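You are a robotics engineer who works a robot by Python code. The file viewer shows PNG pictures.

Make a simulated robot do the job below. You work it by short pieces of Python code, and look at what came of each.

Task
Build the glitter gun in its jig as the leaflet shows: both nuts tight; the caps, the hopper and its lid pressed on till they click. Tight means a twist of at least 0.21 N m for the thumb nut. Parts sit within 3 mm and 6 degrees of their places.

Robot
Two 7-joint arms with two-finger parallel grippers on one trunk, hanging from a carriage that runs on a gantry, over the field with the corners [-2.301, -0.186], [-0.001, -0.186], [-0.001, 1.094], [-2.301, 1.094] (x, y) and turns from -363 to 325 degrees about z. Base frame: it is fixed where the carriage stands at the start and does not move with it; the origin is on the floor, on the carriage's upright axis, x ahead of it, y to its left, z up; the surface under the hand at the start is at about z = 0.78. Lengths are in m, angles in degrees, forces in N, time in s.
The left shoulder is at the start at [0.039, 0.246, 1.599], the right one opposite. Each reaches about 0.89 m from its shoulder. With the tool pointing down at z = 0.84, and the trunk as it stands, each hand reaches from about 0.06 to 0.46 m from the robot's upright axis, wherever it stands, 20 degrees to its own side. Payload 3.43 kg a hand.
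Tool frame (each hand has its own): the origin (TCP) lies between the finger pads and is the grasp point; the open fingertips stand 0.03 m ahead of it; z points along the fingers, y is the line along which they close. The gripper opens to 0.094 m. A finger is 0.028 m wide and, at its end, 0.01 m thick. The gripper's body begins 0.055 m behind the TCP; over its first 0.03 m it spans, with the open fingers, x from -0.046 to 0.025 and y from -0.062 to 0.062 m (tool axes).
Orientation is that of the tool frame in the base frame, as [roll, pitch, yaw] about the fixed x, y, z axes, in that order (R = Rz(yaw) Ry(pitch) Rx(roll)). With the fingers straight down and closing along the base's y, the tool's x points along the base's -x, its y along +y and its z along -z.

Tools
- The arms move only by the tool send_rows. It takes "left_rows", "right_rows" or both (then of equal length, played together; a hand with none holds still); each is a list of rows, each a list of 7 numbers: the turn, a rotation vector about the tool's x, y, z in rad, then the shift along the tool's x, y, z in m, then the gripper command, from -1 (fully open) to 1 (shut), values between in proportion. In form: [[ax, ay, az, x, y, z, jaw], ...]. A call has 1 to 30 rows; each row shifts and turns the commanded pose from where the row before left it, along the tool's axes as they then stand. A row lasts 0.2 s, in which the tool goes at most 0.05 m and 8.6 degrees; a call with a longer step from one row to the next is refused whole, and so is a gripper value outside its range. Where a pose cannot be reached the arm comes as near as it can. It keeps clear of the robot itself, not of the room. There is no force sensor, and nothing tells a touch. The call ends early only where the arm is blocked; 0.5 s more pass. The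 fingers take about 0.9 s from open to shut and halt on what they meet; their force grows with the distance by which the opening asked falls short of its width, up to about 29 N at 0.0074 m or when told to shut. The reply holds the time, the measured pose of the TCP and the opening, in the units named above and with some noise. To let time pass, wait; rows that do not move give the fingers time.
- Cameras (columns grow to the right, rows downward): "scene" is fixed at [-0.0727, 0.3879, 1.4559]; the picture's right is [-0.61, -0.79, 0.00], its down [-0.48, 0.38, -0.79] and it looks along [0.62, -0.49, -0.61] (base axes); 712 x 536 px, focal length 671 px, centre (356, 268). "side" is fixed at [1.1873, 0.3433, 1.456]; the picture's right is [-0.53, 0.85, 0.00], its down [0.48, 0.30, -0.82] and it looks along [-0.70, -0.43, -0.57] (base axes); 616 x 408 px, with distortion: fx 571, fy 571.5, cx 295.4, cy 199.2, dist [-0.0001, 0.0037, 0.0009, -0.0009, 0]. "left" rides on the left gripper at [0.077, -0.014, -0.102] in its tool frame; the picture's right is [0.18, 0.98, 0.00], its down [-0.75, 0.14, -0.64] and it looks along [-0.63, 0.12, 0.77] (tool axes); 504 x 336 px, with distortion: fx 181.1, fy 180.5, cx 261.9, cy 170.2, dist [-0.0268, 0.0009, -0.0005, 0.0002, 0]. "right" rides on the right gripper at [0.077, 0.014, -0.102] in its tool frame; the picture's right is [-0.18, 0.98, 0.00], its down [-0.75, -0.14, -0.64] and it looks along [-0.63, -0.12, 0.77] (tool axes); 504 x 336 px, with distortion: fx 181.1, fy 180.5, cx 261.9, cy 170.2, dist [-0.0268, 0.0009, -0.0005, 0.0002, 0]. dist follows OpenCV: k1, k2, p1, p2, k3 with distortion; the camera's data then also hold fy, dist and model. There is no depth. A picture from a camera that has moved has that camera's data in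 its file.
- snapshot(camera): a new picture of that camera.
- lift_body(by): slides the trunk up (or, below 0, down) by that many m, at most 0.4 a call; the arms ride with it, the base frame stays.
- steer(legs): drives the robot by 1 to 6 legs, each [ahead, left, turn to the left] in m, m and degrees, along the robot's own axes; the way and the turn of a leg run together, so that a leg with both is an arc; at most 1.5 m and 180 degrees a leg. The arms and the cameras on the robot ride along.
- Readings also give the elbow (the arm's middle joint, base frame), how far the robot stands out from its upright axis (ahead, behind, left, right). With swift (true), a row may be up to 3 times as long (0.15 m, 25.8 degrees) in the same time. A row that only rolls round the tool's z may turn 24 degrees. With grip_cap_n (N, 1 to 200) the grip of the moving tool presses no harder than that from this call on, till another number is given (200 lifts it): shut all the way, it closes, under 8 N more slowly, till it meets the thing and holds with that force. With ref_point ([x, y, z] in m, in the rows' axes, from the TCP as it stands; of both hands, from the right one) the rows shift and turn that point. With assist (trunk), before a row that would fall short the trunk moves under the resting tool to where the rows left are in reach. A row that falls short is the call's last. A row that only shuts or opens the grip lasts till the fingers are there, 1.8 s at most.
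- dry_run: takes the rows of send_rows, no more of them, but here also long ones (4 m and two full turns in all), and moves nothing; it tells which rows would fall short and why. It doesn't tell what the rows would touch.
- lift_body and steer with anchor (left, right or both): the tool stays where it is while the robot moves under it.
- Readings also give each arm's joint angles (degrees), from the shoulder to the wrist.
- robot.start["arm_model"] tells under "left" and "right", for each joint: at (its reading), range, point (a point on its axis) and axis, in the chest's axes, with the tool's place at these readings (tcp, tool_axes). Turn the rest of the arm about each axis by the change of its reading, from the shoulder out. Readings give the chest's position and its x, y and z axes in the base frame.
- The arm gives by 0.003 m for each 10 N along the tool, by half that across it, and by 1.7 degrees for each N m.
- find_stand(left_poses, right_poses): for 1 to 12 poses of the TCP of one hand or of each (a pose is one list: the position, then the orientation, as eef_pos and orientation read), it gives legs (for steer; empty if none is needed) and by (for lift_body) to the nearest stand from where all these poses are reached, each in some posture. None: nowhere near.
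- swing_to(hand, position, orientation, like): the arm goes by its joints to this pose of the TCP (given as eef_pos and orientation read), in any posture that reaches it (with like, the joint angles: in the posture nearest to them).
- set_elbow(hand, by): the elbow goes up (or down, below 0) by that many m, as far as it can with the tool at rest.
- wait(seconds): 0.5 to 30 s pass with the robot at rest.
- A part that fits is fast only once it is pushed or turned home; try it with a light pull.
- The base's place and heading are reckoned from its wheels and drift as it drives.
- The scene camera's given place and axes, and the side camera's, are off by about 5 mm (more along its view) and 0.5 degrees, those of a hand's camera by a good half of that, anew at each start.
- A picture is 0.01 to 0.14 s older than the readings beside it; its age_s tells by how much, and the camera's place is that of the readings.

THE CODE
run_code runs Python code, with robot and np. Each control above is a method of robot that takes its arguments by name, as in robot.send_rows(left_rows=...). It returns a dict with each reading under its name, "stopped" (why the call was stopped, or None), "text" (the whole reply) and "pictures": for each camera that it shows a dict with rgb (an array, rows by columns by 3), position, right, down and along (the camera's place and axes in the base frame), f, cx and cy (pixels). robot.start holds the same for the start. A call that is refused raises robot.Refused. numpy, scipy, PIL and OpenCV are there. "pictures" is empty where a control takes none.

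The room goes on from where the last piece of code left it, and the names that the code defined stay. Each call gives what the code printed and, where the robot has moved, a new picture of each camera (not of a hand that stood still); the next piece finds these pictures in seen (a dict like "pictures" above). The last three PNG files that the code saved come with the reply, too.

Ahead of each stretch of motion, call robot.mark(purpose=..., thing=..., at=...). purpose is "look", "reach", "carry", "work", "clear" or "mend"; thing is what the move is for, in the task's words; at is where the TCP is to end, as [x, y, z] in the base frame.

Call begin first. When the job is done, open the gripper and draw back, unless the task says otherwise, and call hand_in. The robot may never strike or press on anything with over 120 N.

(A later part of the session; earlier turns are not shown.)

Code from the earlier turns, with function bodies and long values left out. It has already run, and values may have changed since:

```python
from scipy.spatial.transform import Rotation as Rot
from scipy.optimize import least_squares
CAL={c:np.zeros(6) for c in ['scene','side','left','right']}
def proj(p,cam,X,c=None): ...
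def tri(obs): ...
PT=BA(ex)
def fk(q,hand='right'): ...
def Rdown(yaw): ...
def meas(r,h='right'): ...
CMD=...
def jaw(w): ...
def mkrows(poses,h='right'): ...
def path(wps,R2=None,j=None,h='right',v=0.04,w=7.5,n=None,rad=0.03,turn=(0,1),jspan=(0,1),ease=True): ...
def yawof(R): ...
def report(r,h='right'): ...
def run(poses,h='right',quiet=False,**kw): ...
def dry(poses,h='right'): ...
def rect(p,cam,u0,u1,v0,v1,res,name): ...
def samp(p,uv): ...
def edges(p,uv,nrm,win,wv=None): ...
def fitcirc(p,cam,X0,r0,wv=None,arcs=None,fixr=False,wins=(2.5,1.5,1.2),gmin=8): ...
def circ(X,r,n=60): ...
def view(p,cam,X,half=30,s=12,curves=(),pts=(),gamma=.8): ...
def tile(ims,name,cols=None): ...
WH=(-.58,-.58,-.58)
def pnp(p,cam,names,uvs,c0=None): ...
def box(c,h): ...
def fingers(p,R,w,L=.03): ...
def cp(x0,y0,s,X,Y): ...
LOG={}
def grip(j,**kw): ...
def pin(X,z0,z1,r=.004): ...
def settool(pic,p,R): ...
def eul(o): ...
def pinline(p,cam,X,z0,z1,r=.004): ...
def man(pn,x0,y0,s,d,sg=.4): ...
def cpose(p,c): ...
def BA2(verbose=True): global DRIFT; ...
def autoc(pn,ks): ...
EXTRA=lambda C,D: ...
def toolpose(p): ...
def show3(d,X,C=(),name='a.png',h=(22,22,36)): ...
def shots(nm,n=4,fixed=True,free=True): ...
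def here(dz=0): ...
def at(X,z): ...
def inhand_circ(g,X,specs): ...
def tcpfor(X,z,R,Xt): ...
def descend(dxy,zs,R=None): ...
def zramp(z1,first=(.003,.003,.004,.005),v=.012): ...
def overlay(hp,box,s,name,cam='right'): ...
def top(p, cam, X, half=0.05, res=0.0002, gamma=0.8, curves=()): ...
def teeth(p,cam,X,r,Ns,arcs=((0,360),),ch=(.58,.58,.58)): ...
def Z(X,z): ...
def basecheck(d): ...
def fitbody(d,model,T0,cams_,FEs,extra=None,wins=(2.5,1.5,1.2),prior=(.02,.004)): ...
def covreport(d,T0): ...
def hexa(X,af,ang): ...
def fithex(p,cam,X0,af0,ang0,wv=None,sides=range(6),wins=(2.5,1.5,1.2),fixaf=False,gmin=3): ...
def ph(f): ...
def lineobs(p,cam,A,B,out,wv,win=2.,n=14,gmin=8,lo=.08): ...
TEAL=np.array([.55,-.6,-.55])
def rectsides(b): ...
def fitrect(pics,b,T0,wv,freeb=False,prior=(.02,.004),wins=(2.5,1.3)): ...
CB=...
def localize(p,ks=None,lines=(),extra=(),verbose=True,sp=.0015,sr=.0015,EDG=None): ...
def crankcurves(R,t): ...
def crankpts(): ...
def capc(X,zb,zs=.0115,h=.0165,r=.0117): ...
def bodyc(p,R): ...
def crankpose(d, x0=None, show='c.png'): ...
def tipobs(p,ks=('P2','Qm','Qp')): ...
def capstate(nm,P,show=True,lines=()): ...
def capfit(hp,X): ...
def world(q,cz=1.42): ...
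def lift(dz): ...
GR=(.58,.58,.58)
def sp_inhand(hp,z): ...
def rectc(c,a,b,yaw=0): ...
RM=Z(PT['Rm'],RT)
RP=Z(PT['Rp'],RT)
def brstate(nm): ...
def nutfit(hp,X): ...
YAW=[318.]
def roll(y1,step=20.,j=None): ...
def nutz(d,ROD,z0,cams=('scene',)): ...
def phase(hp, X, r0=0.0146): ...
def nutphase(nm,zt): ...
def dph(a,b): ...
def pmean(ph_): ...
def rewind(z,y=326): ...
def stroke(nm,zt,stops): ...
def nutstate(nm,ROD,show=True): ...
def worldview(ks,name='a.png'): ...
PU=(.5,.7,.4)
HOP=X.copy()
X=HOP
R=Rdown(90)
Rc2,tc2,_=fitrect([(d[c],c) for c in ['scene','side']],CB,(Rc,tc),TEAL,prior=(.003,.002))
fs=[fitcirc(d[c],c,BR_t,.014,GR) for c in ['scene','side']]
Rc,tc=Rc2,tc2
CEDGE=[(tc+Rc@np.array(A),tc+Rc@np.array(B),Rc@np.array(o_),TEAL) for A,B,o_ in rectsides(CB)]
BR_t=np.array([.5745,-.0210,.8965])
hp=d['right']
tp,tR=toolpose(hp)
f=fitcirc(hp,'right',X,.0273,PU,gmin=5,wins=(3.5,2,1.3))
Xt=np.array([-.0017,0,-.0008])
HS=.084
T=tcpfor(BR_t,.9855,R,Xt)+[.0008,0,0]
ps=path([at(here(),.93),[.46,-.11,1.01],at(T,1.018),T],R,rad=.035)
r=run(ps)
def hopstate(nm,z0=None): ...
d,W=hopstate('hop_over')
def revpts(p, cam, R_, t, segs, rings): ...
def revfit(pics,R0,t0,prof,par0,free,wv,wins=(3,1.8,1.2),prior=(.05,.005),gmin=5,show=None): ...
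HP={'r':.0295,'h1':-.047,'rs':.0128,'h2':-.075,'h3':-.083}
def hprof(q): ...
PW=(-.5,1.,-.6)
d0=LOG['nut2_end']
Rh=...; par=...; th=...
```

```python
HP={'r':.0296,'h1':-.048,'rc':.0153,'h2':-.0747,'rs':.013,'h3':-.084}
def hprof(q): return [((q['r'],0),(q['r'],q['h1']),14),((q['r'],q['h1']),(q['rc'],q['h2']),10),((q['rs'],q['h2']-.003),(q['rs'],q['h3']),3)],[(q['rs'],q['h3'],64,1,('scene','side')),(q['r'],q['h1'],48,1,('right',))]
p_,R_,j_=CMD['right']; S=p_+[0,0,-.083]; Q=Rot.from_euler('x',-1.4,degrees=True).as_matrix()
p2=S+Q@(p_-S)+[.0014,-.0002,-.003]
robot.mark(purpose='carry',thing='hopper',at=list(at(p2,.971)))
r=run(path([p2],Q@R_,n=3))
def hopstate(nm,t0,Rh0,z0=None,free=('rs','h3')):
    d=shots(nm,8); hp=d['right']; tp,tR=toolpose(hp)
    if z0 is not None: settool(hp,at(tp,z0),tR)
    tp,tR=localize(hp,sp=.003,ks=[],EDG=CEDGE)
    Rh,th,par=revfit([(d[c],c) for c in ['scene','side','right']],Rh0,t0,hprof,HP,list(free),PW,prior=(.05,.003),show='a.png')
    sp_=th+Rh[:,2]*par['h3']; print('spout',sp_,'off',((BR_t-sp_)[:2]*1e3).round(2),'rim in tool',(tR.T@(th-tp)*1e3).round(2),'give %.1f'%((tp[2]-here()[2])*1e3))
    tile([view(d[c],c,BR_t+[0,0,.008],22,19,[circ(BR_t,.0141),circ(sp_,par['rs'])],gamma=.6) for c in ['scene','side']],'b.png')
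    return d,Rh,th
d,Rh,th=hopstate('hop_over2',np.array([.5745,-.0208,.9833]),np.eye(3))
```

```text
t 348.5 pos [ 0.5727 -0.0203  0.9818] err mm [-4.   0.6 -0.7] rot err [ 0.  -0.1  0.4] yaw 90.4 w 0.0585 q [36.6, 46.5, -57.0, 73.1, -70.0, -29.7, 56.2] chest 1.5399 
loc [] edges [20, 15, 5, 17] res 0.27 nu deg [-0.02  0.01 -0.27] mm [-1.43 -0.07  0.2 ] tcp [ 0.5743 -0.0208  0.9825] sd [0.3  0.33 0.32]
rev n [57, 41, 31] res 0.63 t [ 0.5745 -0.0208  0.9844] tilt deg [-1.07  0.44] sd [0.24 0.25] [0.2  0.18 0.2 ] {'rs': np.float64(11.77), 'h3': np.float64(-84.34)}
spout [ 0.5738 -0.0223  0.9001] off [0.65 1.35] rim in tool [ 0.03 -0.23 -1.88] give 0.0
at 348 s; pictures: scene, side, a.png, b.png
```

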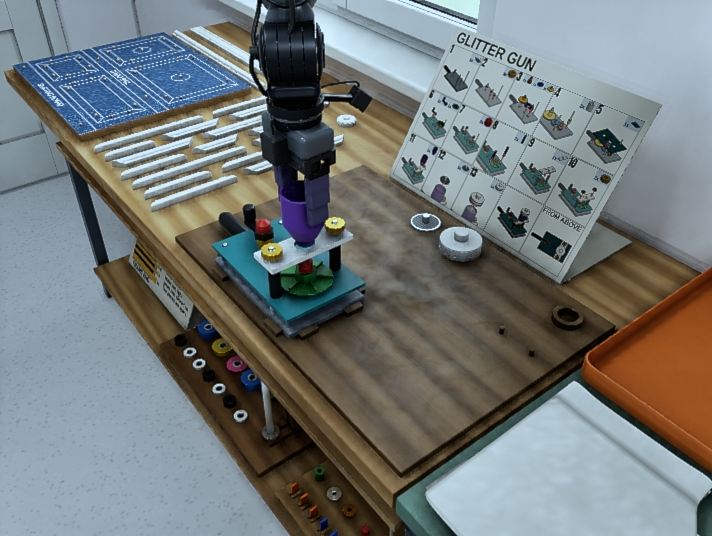

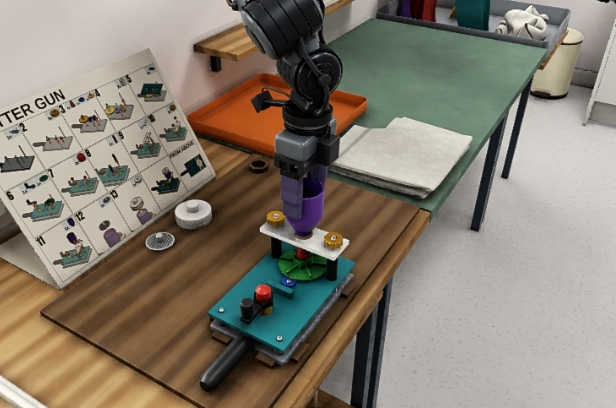

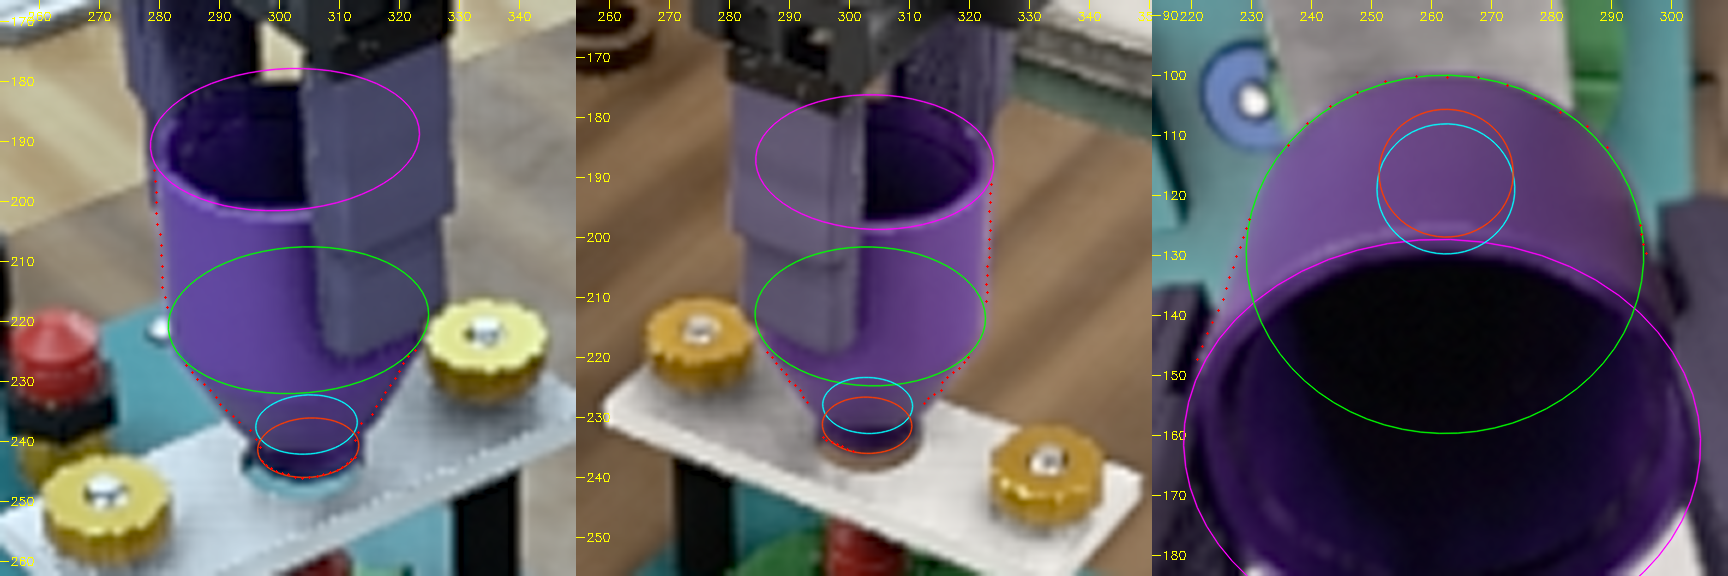

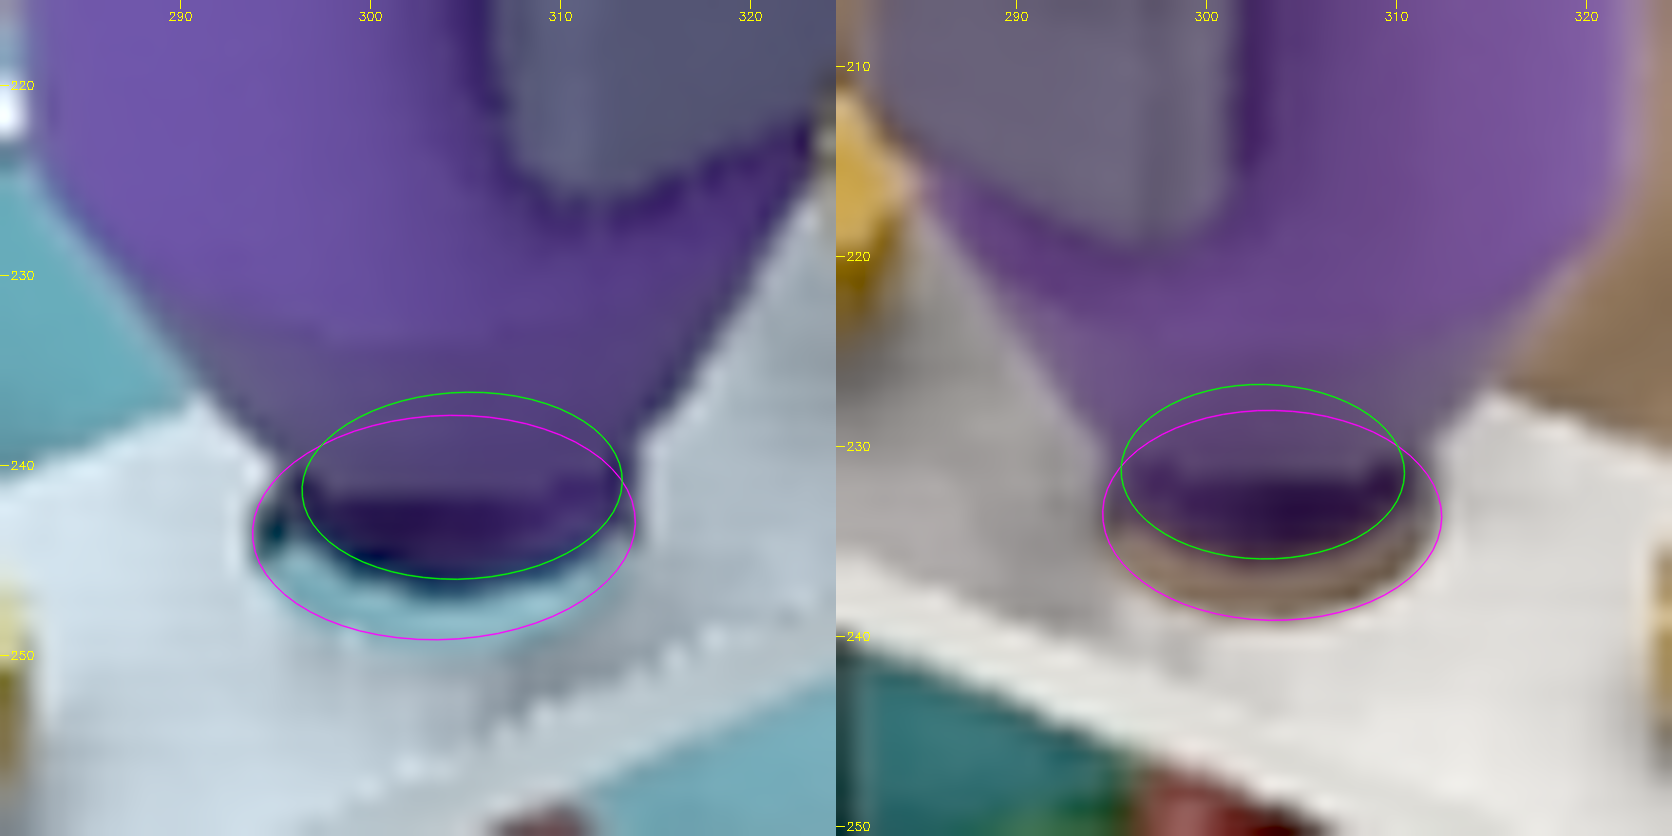

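```python
p_,R_,j_=CMD['right']; Q=Rot.from_rotvec(np.radians([.8,-.3,0])).as_matrix()
r=run(path([p_+[.0002,0,-.0022]],Q@R_,n=2))
d,Rh,th=hopstate('hop_over3',np.array([.5745,-.0210,.982]),np.eye(3),free=())
```

```text
t 349.1 pos [ 0.5741 -0.0217  0.9814] err mm [-2.8 -0.8  1.1] rot err [-0.   0.3  0.4] yaw 90.4 w 0.0585 q [36.1, 46.8, -56.8, 73.3, -69.0, -29.2, 55.5] chest 1.5399 
loc [] edges [20, 16, 5, 17] res 0.48 nu deg [-0.05  0.01 -0.32] mm [-1.14 -0.37  0.37] tcp [ 0.5751 -0.0214  0.9809] sd [0.3  0.4  0.33]
rev n [56, 46, 32] res 0.78 t [ 0.5749 -0.0218  0.9836] tilt deg [-0.11  0.23] sd [0.24 0.28] [0.19 0.16 0.15] {}
spout [ 0.5746 -0.022   0.8996] off [-0.07  1.01] rim in tool [ 0.43  0.16 -2.69] give 0.7
at 349 s; pictures: scene, side, a.png, b.png
```

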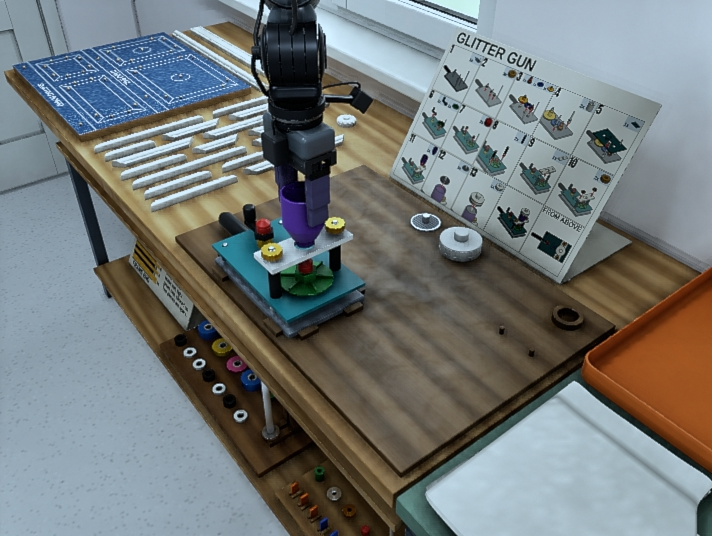

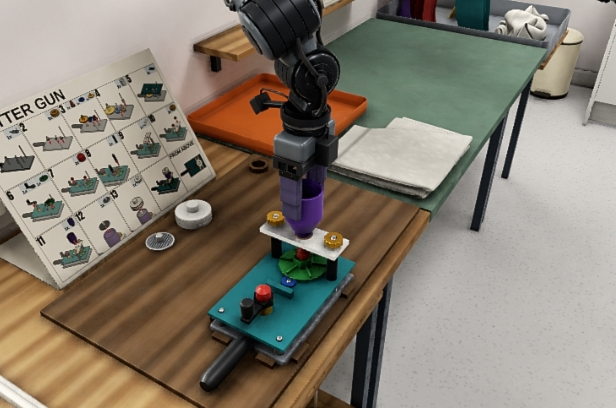

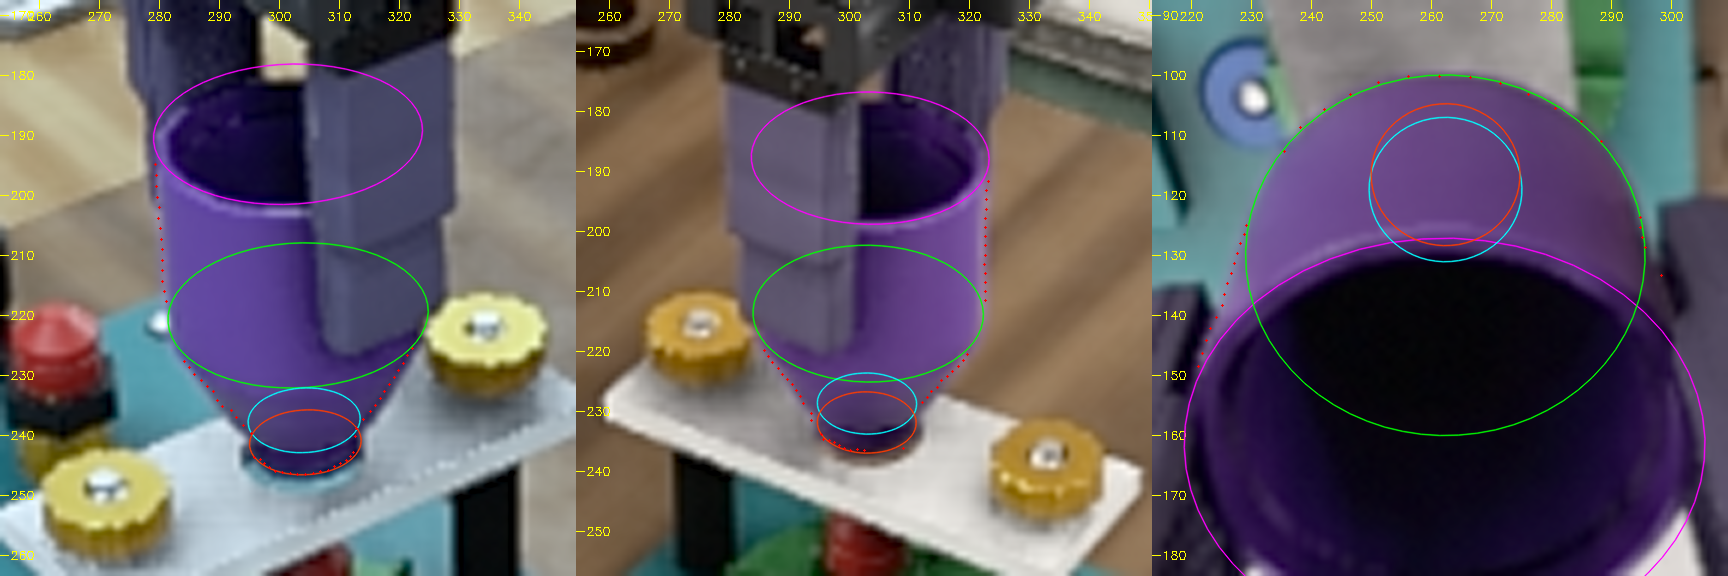

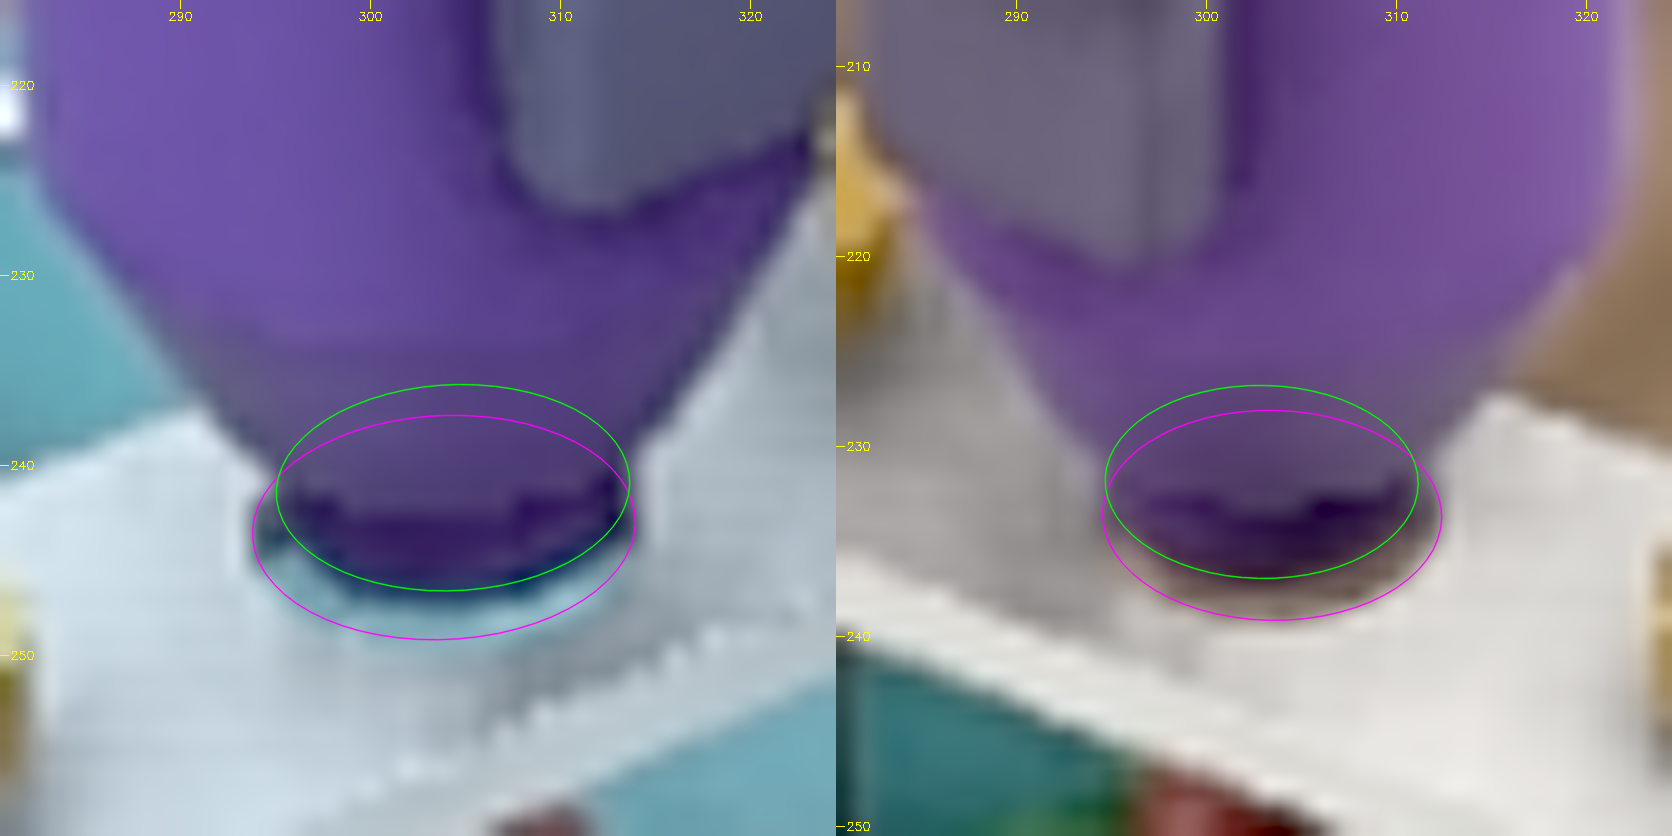

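```python
robot.mark(purpose='work',thing='hopper',at=list(at(here(),.971)))
r=run(descend([0,.0007],[.9795,.9775,.9755,.9735]))
d,Rh,th=hopstate('hop_a',np.array([.5745,-.0210,.9755]),np.eye(3),free=())
if toolpose(d['right'])[0][2]-here()[2]<.0016:
    r=run(descend([0,0],[.971,.968,.965,.9625,.9625]))
    d,Rh,th=hopstate('hop_b',np.array([.5745,-.0210,.972]),np.eye(3),z0=meas(r)[0][2]-.0005,free=())
```

```text
t 350.1 pos [ 0.5739 -0.0208  0.9736] err mm [-3.  -0.6  0.1] rot err [-0.   0.4  0.4] yaw 90.4 w 0.0585 q [36.0, 46.0, -57.2, 71.7, -68.0, -29.1, 54.5] chest 1.5399 
loc [] edges [20, 16, 5, 17] res 0.44 nu deg [-0.04  0.   -0.31] mm [-1.08  0.41  0.25] tcp [ 0.5751 -0.0199  0.9738] sd [0.29 0.33 0.32]
rev n [35, 35, 30] res 0.87 t [ 0.5752 -0.0203  0.9754] tilt deg [0.16 0.33] sd [0.36 0.39] [0.24 0.2  0.29] {}
spout [ 0.5747 -0.02    0.8914] off [-0.19 -0.99] rim in tool [ 0.36 -0.1  -1.64] give 0.3
t 351.2 pos [ 0.5728 -0.02    0.9673] err mm [-4.1  0.2  4.8] rot err [-0.2  0.1  0.4] yaw 90.4 w 0.0585 q [35.8, 45.3, -57.5, 70.5, -66.8, -29.4, 53.6] chest 1.5401 
loc [] edges [20, 16, 5, 16] res 0.49 nu deg [-0.02  0.01 -0.29] mm [-1.21  0.1  -0.22] tcp [ 0.5747 -0.02    0.9666] sd [0.29 0.3  0.32]
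rev n [40, 36, 29] res 0.91 t [ 0.5747 -0.0199  0.9697] tilt deg [-1.67  0.23] sd [0.36 0.4 ] [0.24 0.22 0.27] {}
spout [ 0.5744 -0.0224  0.8858] off [0.14 1.38] rim in tool [-0.04 -0.05 -3.16] give 4.1
at 351 s; pictures: scene, right, side, a.png, b.png
```

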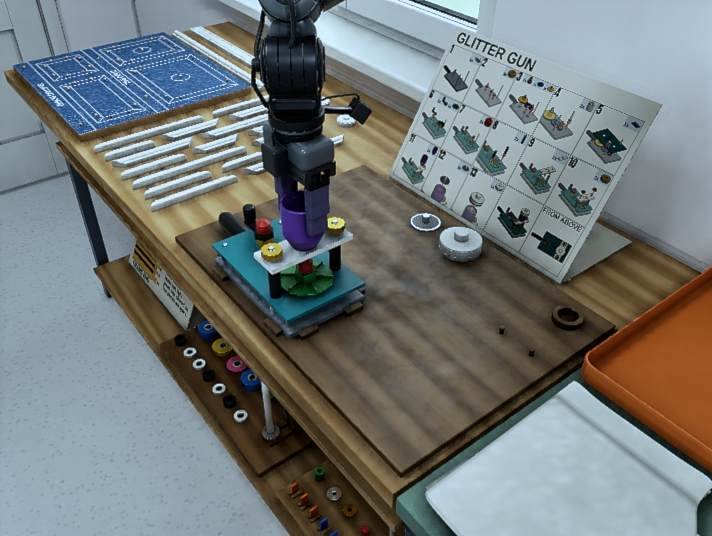

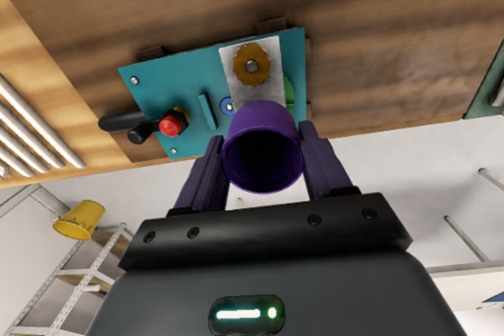

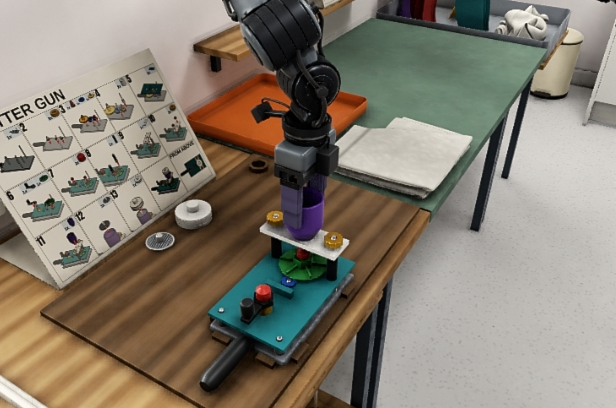

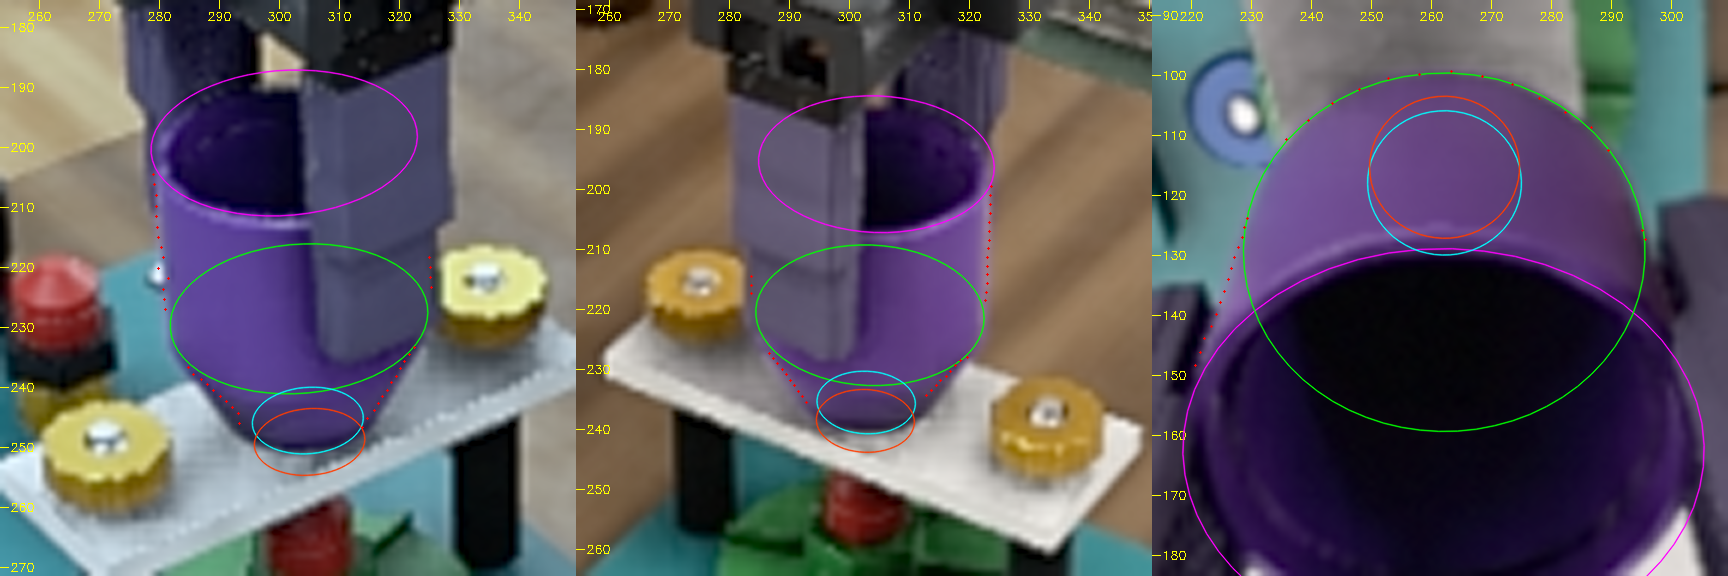

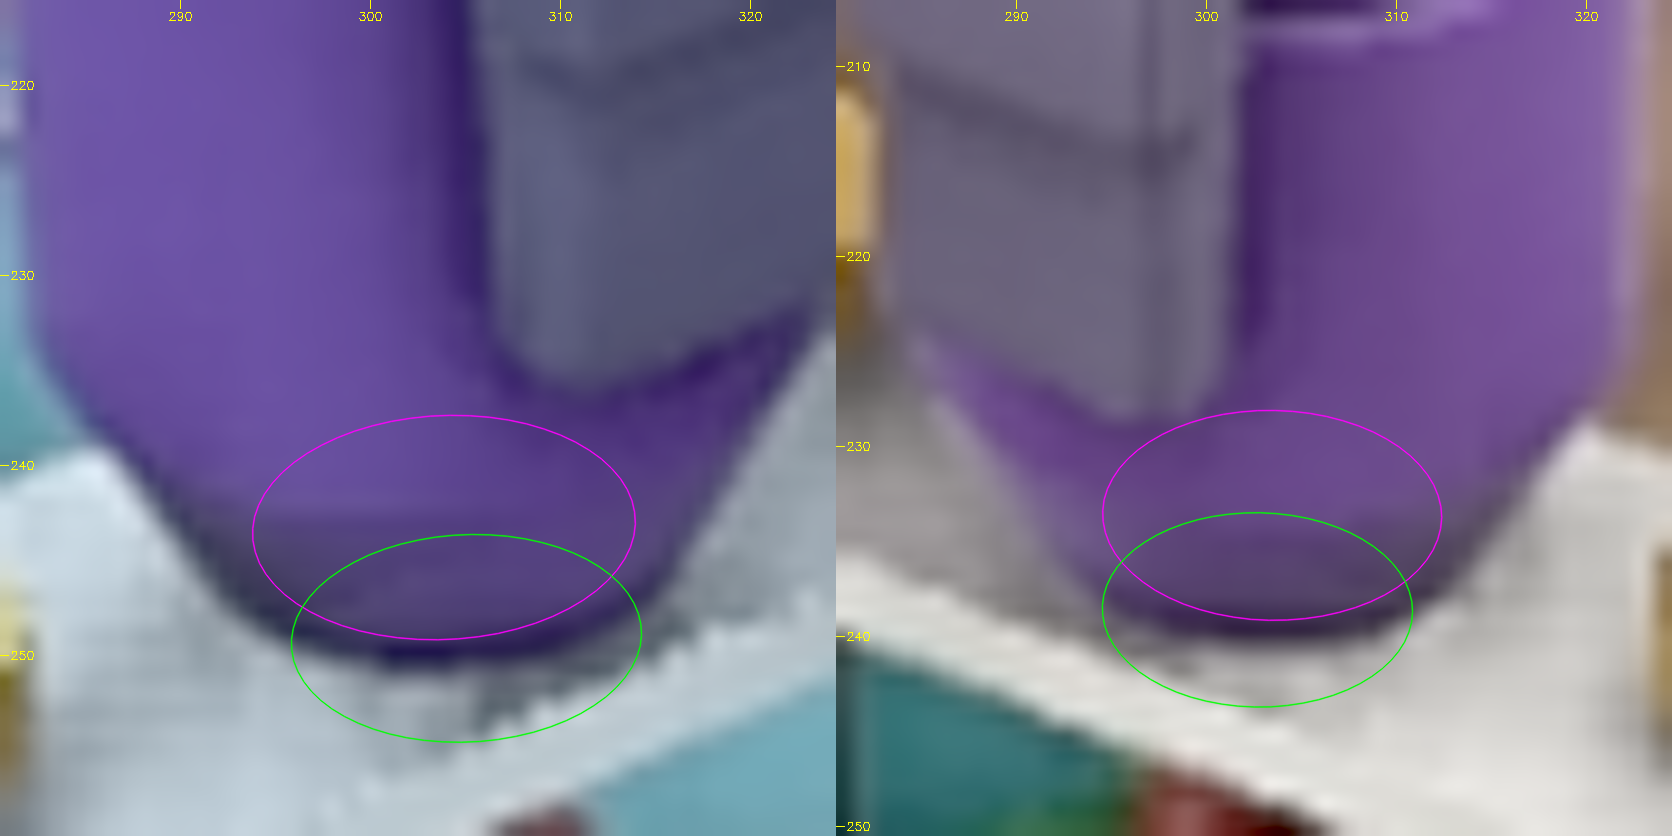

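```python
r=run(descend([0,0],[.9605,.9586,.9586]))
d,Rh,th=hopstate('hop_c',np.array([.5745,-.0210,.969]),np.eye(3),z0=meas(r)[0][2]-.0005,free=())
zs=toolpose(d['right'])[0][2]
r=run(descend([0,0],[zs-.004,zs-.0008]))
r=run(descend([0,0],[zs-.0006]*4+[zs+.0015,zs+.0035,zs+.0055]),grip_cap_n=3)
d,Rh,th=hopstate('hop_pull',np.array([.5745,-.0210,.969]),np.eye(3),z0=meas(r)[0][2]-.0005,free=())
ks=['hop_b','hop_c','hop_pull']
tile([view(LOG[k][c],c,BR_t+[0,0,.04],40,7) for c in ['scene','side'] for k in ks],'b.png',cols=3)
```

```text
t 351.9 pos [ 0.5729 -0.02    0.9671] err mm [-4.   0.2  8.5] rot err [-0.2  0.2  0.4] yaw 90.4 w 0.0585 q [35.8, 45.2, -57.4, 70.3, -67.0, -29.1, 53.4] chest 1.5401 
loc [] edges [20, 15, 5, 16] res 0.47 nu deg [-0.01  0.01 -0.32] mm [-1.66  0.11 -0.44] tcp [ 0.5742 -0.02    0.9662] sd [0.29 0.29 0.31]
rev n [40, 37, 31] res 1.13 t [ 0.5745 -0.0198  0.9701] tilt deg [-2.1  0.3] sd [0.33 0.3 ] [0.16 0.2  0.22] {}
spout [ 0.5741 -0.0228  0.8861] off [0.4  1.84] rim in tool [-0.2 -0.3 -3.9] give 7.6
t 352.5 pos [ 0.5728 -0.02    0.9672] err mm [-4.1  0.2  1.8] rot err [-0.1  0.4  0.4] yaw 90.4 w 0.0586 q [35.8, 45.4, -57.4, 70.5, -67.0, -29.1, 53.5] chest 1.5395 
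t 354.8 pos [ 0.5745 -0.0201  0.9726] err mm [-2.4  0.1  0.9] rot err [0.2 0.1 0.2] yaw 90.2 w 0.0586 q [35.6, 46.1, -57.0, 71.9, -67.4, -29.2, 54.3] chest 1.5399 
loc [] edges [20, 16, 5, 17] res 0.30 nu deg [-0.02  0.   -0.29] mm [-2.14  0.4  -0.22] tcp [ 0.5742 -0.0198  0.9719] sd [0.29 0.32 0.32]
rev n [40, 39, 33] res 1.05 t [ 0.5745 -0.0202  0.97  ] tilt deg [-1.57  0.5 ] sd [0.28 0.39] [0.25 0.18 0.22] {}
spout [ 0.5738 -0.0225  0.8861] off [0.73 1.51] rim in tool [ 0.45 -0.33  1.85] give 0.2
at 355 s; pictures: scene, right, side, a.png, b.png
```

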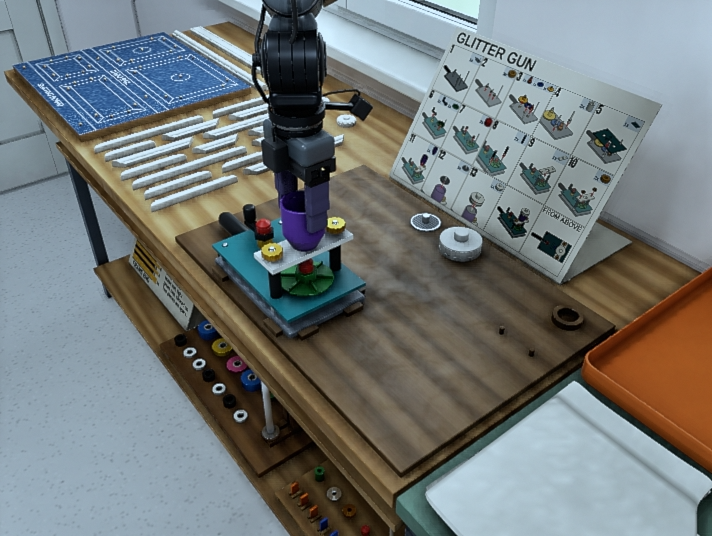

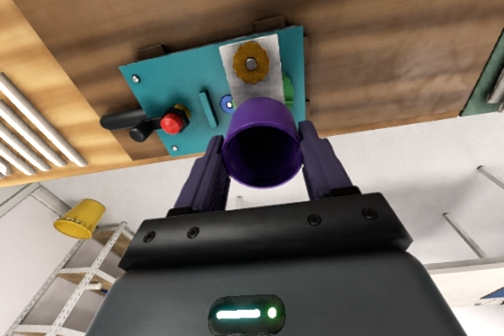

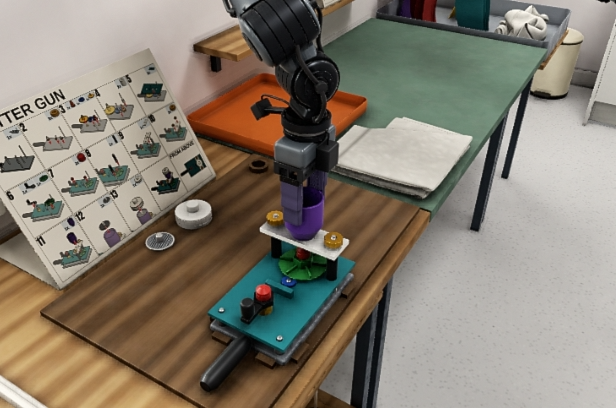

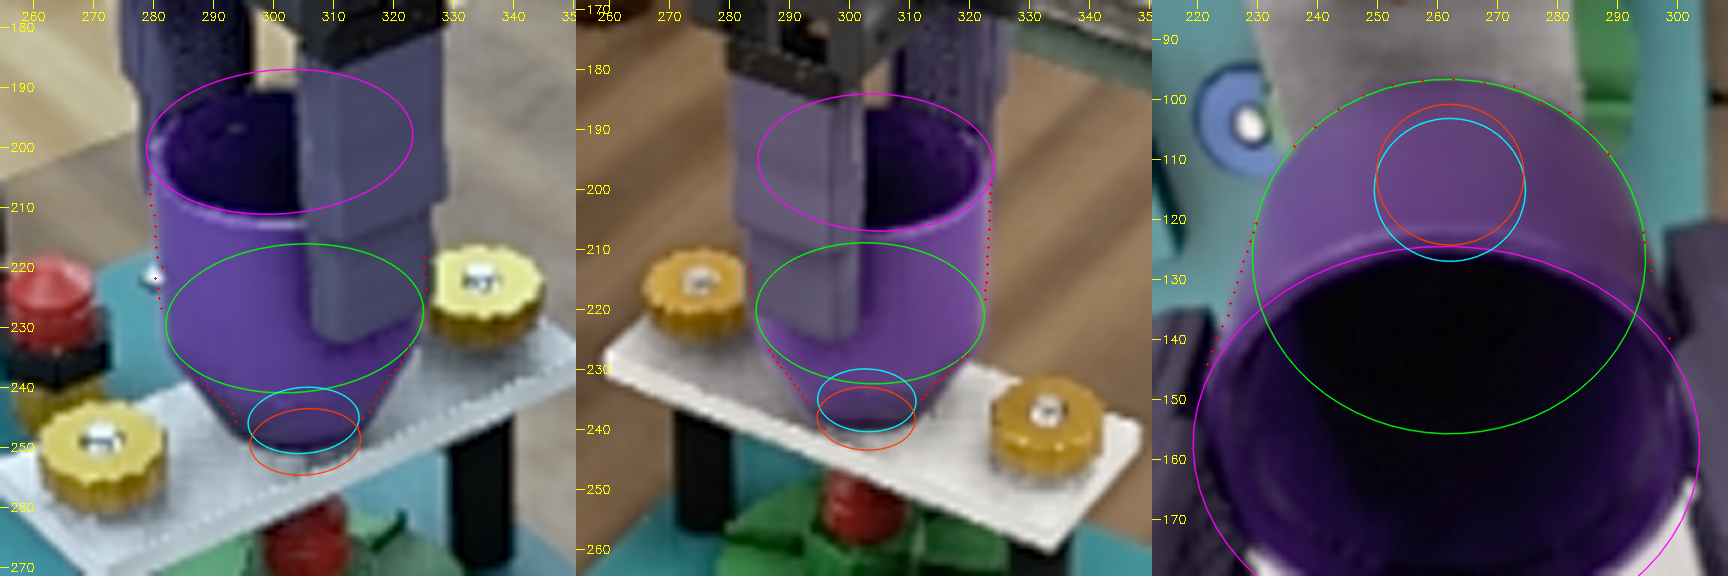

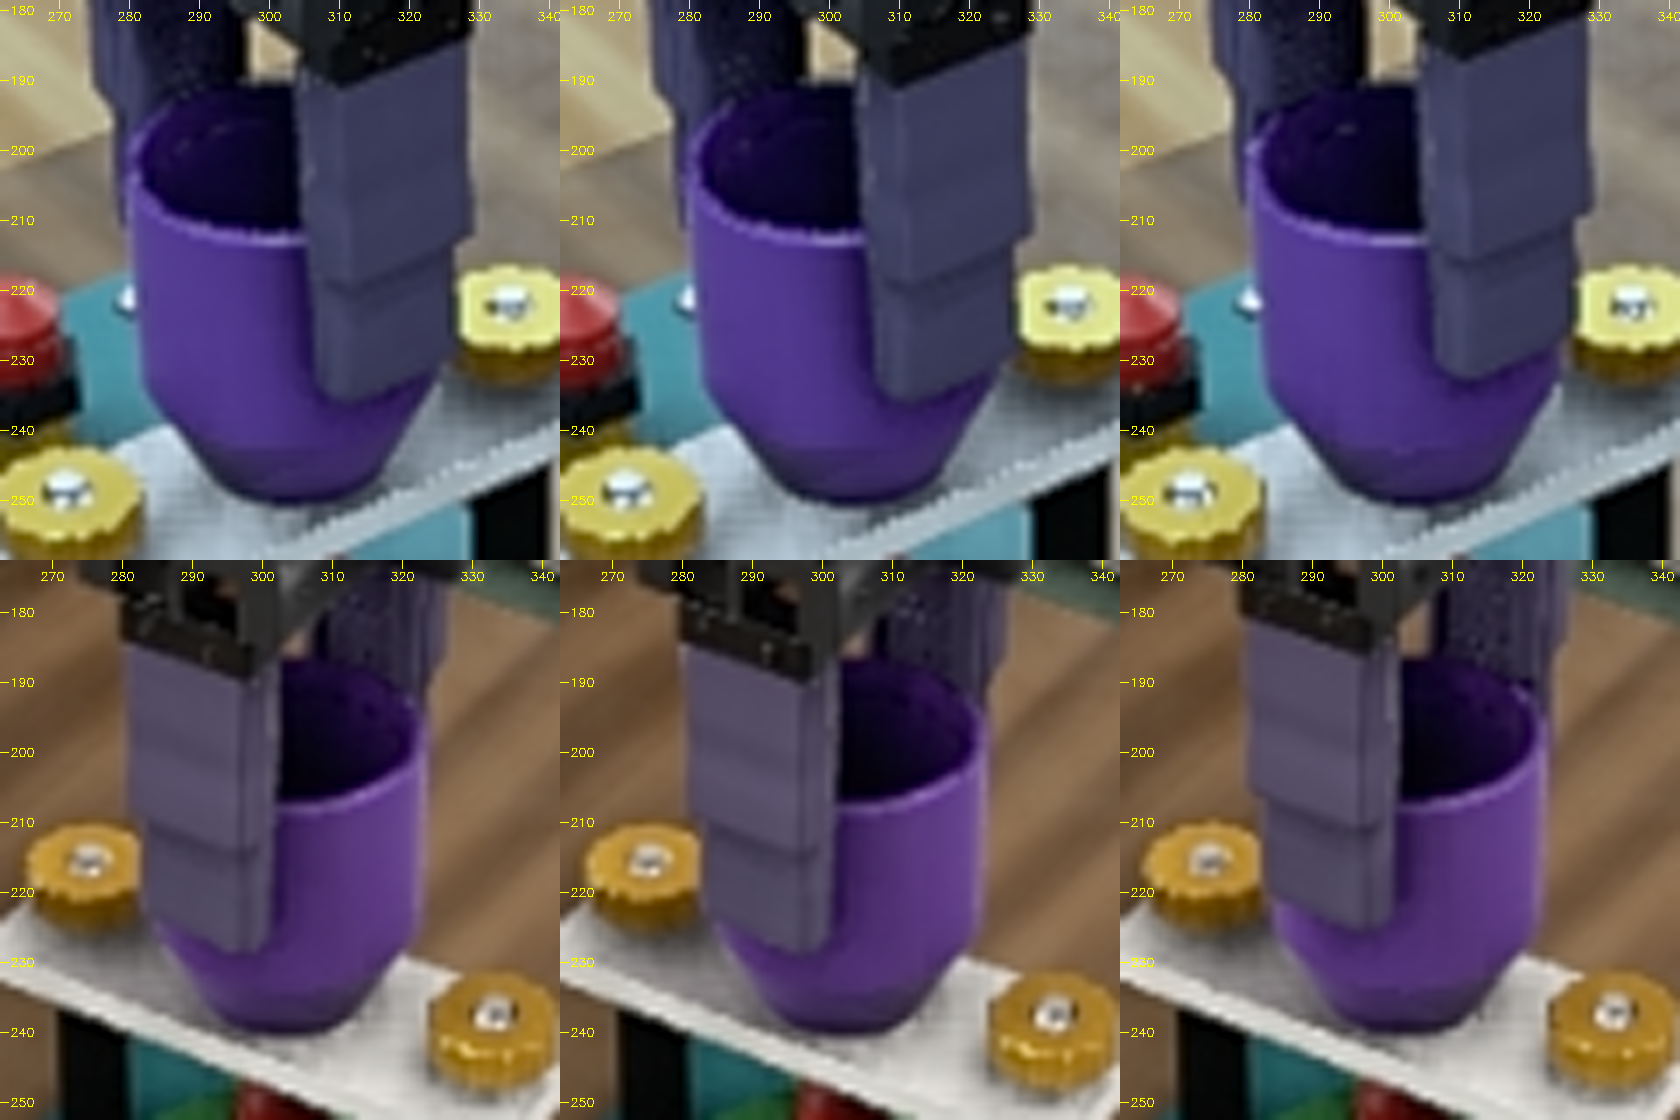

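```python
d=LOG['hop_pull']
def circ2(d,X,r0,wv,arcs=None,**k):
    for it in range(2):
        ob=[]; rs=[]
        for c in ['scene','side']:
            f=fitcirc(d[c],c,X,r0,wv,arcs=arcs,**k); ob.append((d[c],c,f['uv'])); rs.append((round(f['r']*1e3,2),round(f['inl'],2)))
        X=tri(ob)
    print(X,rs); return X
SV=circ2(d,Z(PT['sieve'],.794),.026,WH)
LD=circ2(d,Z(PT['lid'],.812),.034,WH)
S=PT['sieve']; L=PT['lid']
Cs=[circ(SV,.026),circ(Z(SV,.8083),.006),circ(Z(SV,.791),.026),circ(Z(SV,.794),.006)]
Cl=[circ(LD,.034),circ(Z(LD,.8238),.012),circ(Z(LD,.791),.034),circ(Z(LD,LD[2]),.012)]
tile([view(d[c],c,SV+[0,0,.005],22,13,Cs) for c in ['scene','side']]+[view(LOG['blk1_pre']['right'],'right',SV,36,8,Cs)]+[view(d[c],c,LD,26,11,Cl) for c in ['scene','side']]+[view(LOG['blk1_pre']['right'],'right',LD,57,5,Cl)],'a.png',cols=3)
```

```text
[ 0.6196 -0.3011  0.7945] [(np.float64(26.4), np.float64(0.94)), (np.float64(26.32), np.float64(0.97))]
[ 0.5299 -0.2958  0.8118] [(np.float64(34.59), np.float64(1.0)), (np.float64(34.64), np.float64(0.97))]
at 355 s; pictures: a.png
```

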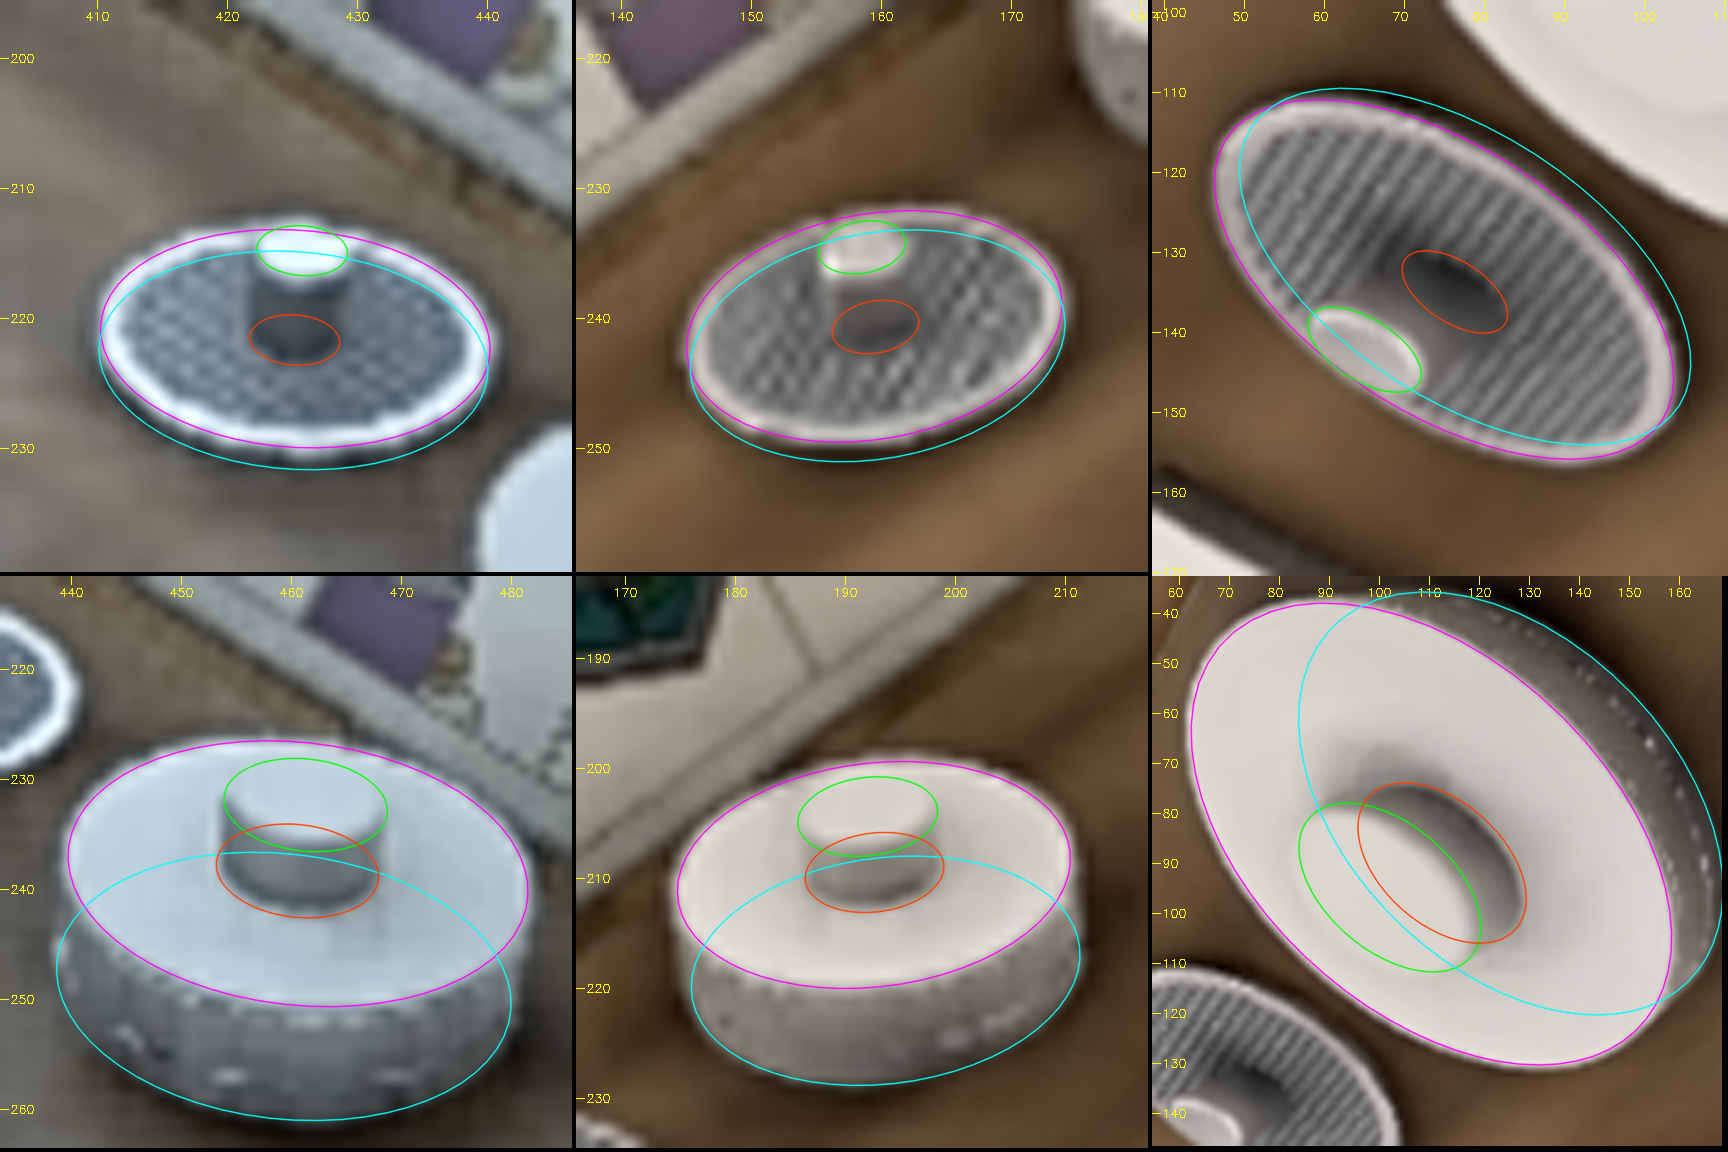

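```python
robot.mark(purpose='clear',thing='hopper',at=list(at(here(),1.015)))
r=grip(jaw(.076),grip_cap_n=200)
X=SV; R=Rdown(50)
ps=path([at(here(),1.022),[.595,-.15,1.0],at(X,.89),at(X,.8268)],R,jaw(.028),rad=.035,turn=(.15,.8),jspan=(.25,.65)); print(len(ps)); dry(ps)
robot.mark(purpose='reach',thing='sieve',at=list(at(X,.8268)))
r=run(ps); print(r['right_elbow'])
d=shots('sv_pre',8); hp=d['right']; tp,tR=toolpose(hp)
f=fitcirc(hp,'right',X,.0263,WH,wins=(3.5,2,1.3)); print('disc r %.2f inl %.2f'%(f['r']*1e3,f['inl']),(tR.T@(f['X']-tp)*1e3).round(2))
g=fitcirc(hp,'right',Z(f['X'],.8083),.0058,WH,wins=(2.5,1.5,1.3)); print('knob r %.2f inl %.2f'%(g['r']*1e3,g['inl']),(tR.T@(g['X']-tp)*1e3).round(2))
show3(d,X+[0,0,.007],[circ(f['X'],f['r']),circ(g['X'],g['r'])],h=(24,24,41))
HR=circ2(d,np.array([.5745,-.021,.9675]),.0272,PU,gmin=8)
C=[circ(HR,.030),circ(HR,.0272),circ(HR-[0,0,.009],.0272),circ(Z(BR_t,HR[2]-.047),.030),circ(BR_t,.0165)]
tile([view(d[c],c,HR-[0,0,.035],44,10,C,gamma=.7) for c in ['scene','side']],'b.png')
```

```text
t 355.4 pos [ 0.5746 -0.0201  0.9727] err mm [-2.3  0.1  1. ] rot err [ 0.   -0.1   0.21] yaw 90.2 w 0.0765 q [35.7, 46.0, -57.1, 72.0, -67.5, -29.5, 54.5] chest 1.5399 
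14
every row is in reach
t 358.7 pos [ 0.6181 -0.3019  0.8276] err mm [-1.5 -0.8  0.8] rot err [0.04 0.36 0.5 ] yaw 50.5 w 0.0284 q [18.9, 47.5, -56.8, 31.8, -41.0, 0.6, 55.4] chest 1.5403 
[0.4289, -0.3211, 1.3101]
disc r 26.15 inl 0.50 [-1.68 -0.94 32.48]
knob r 5.95 inl 0.89 [-1.58 -0.84 18.69]
[ 0.5743 -0.0213  0.9666] [(np.float64(26.95), np.float64(1.0)), (np.float64(27.2), np.float64(1.0))]
at 359 s; pictures: scene, right, side, a.png, b.png
```

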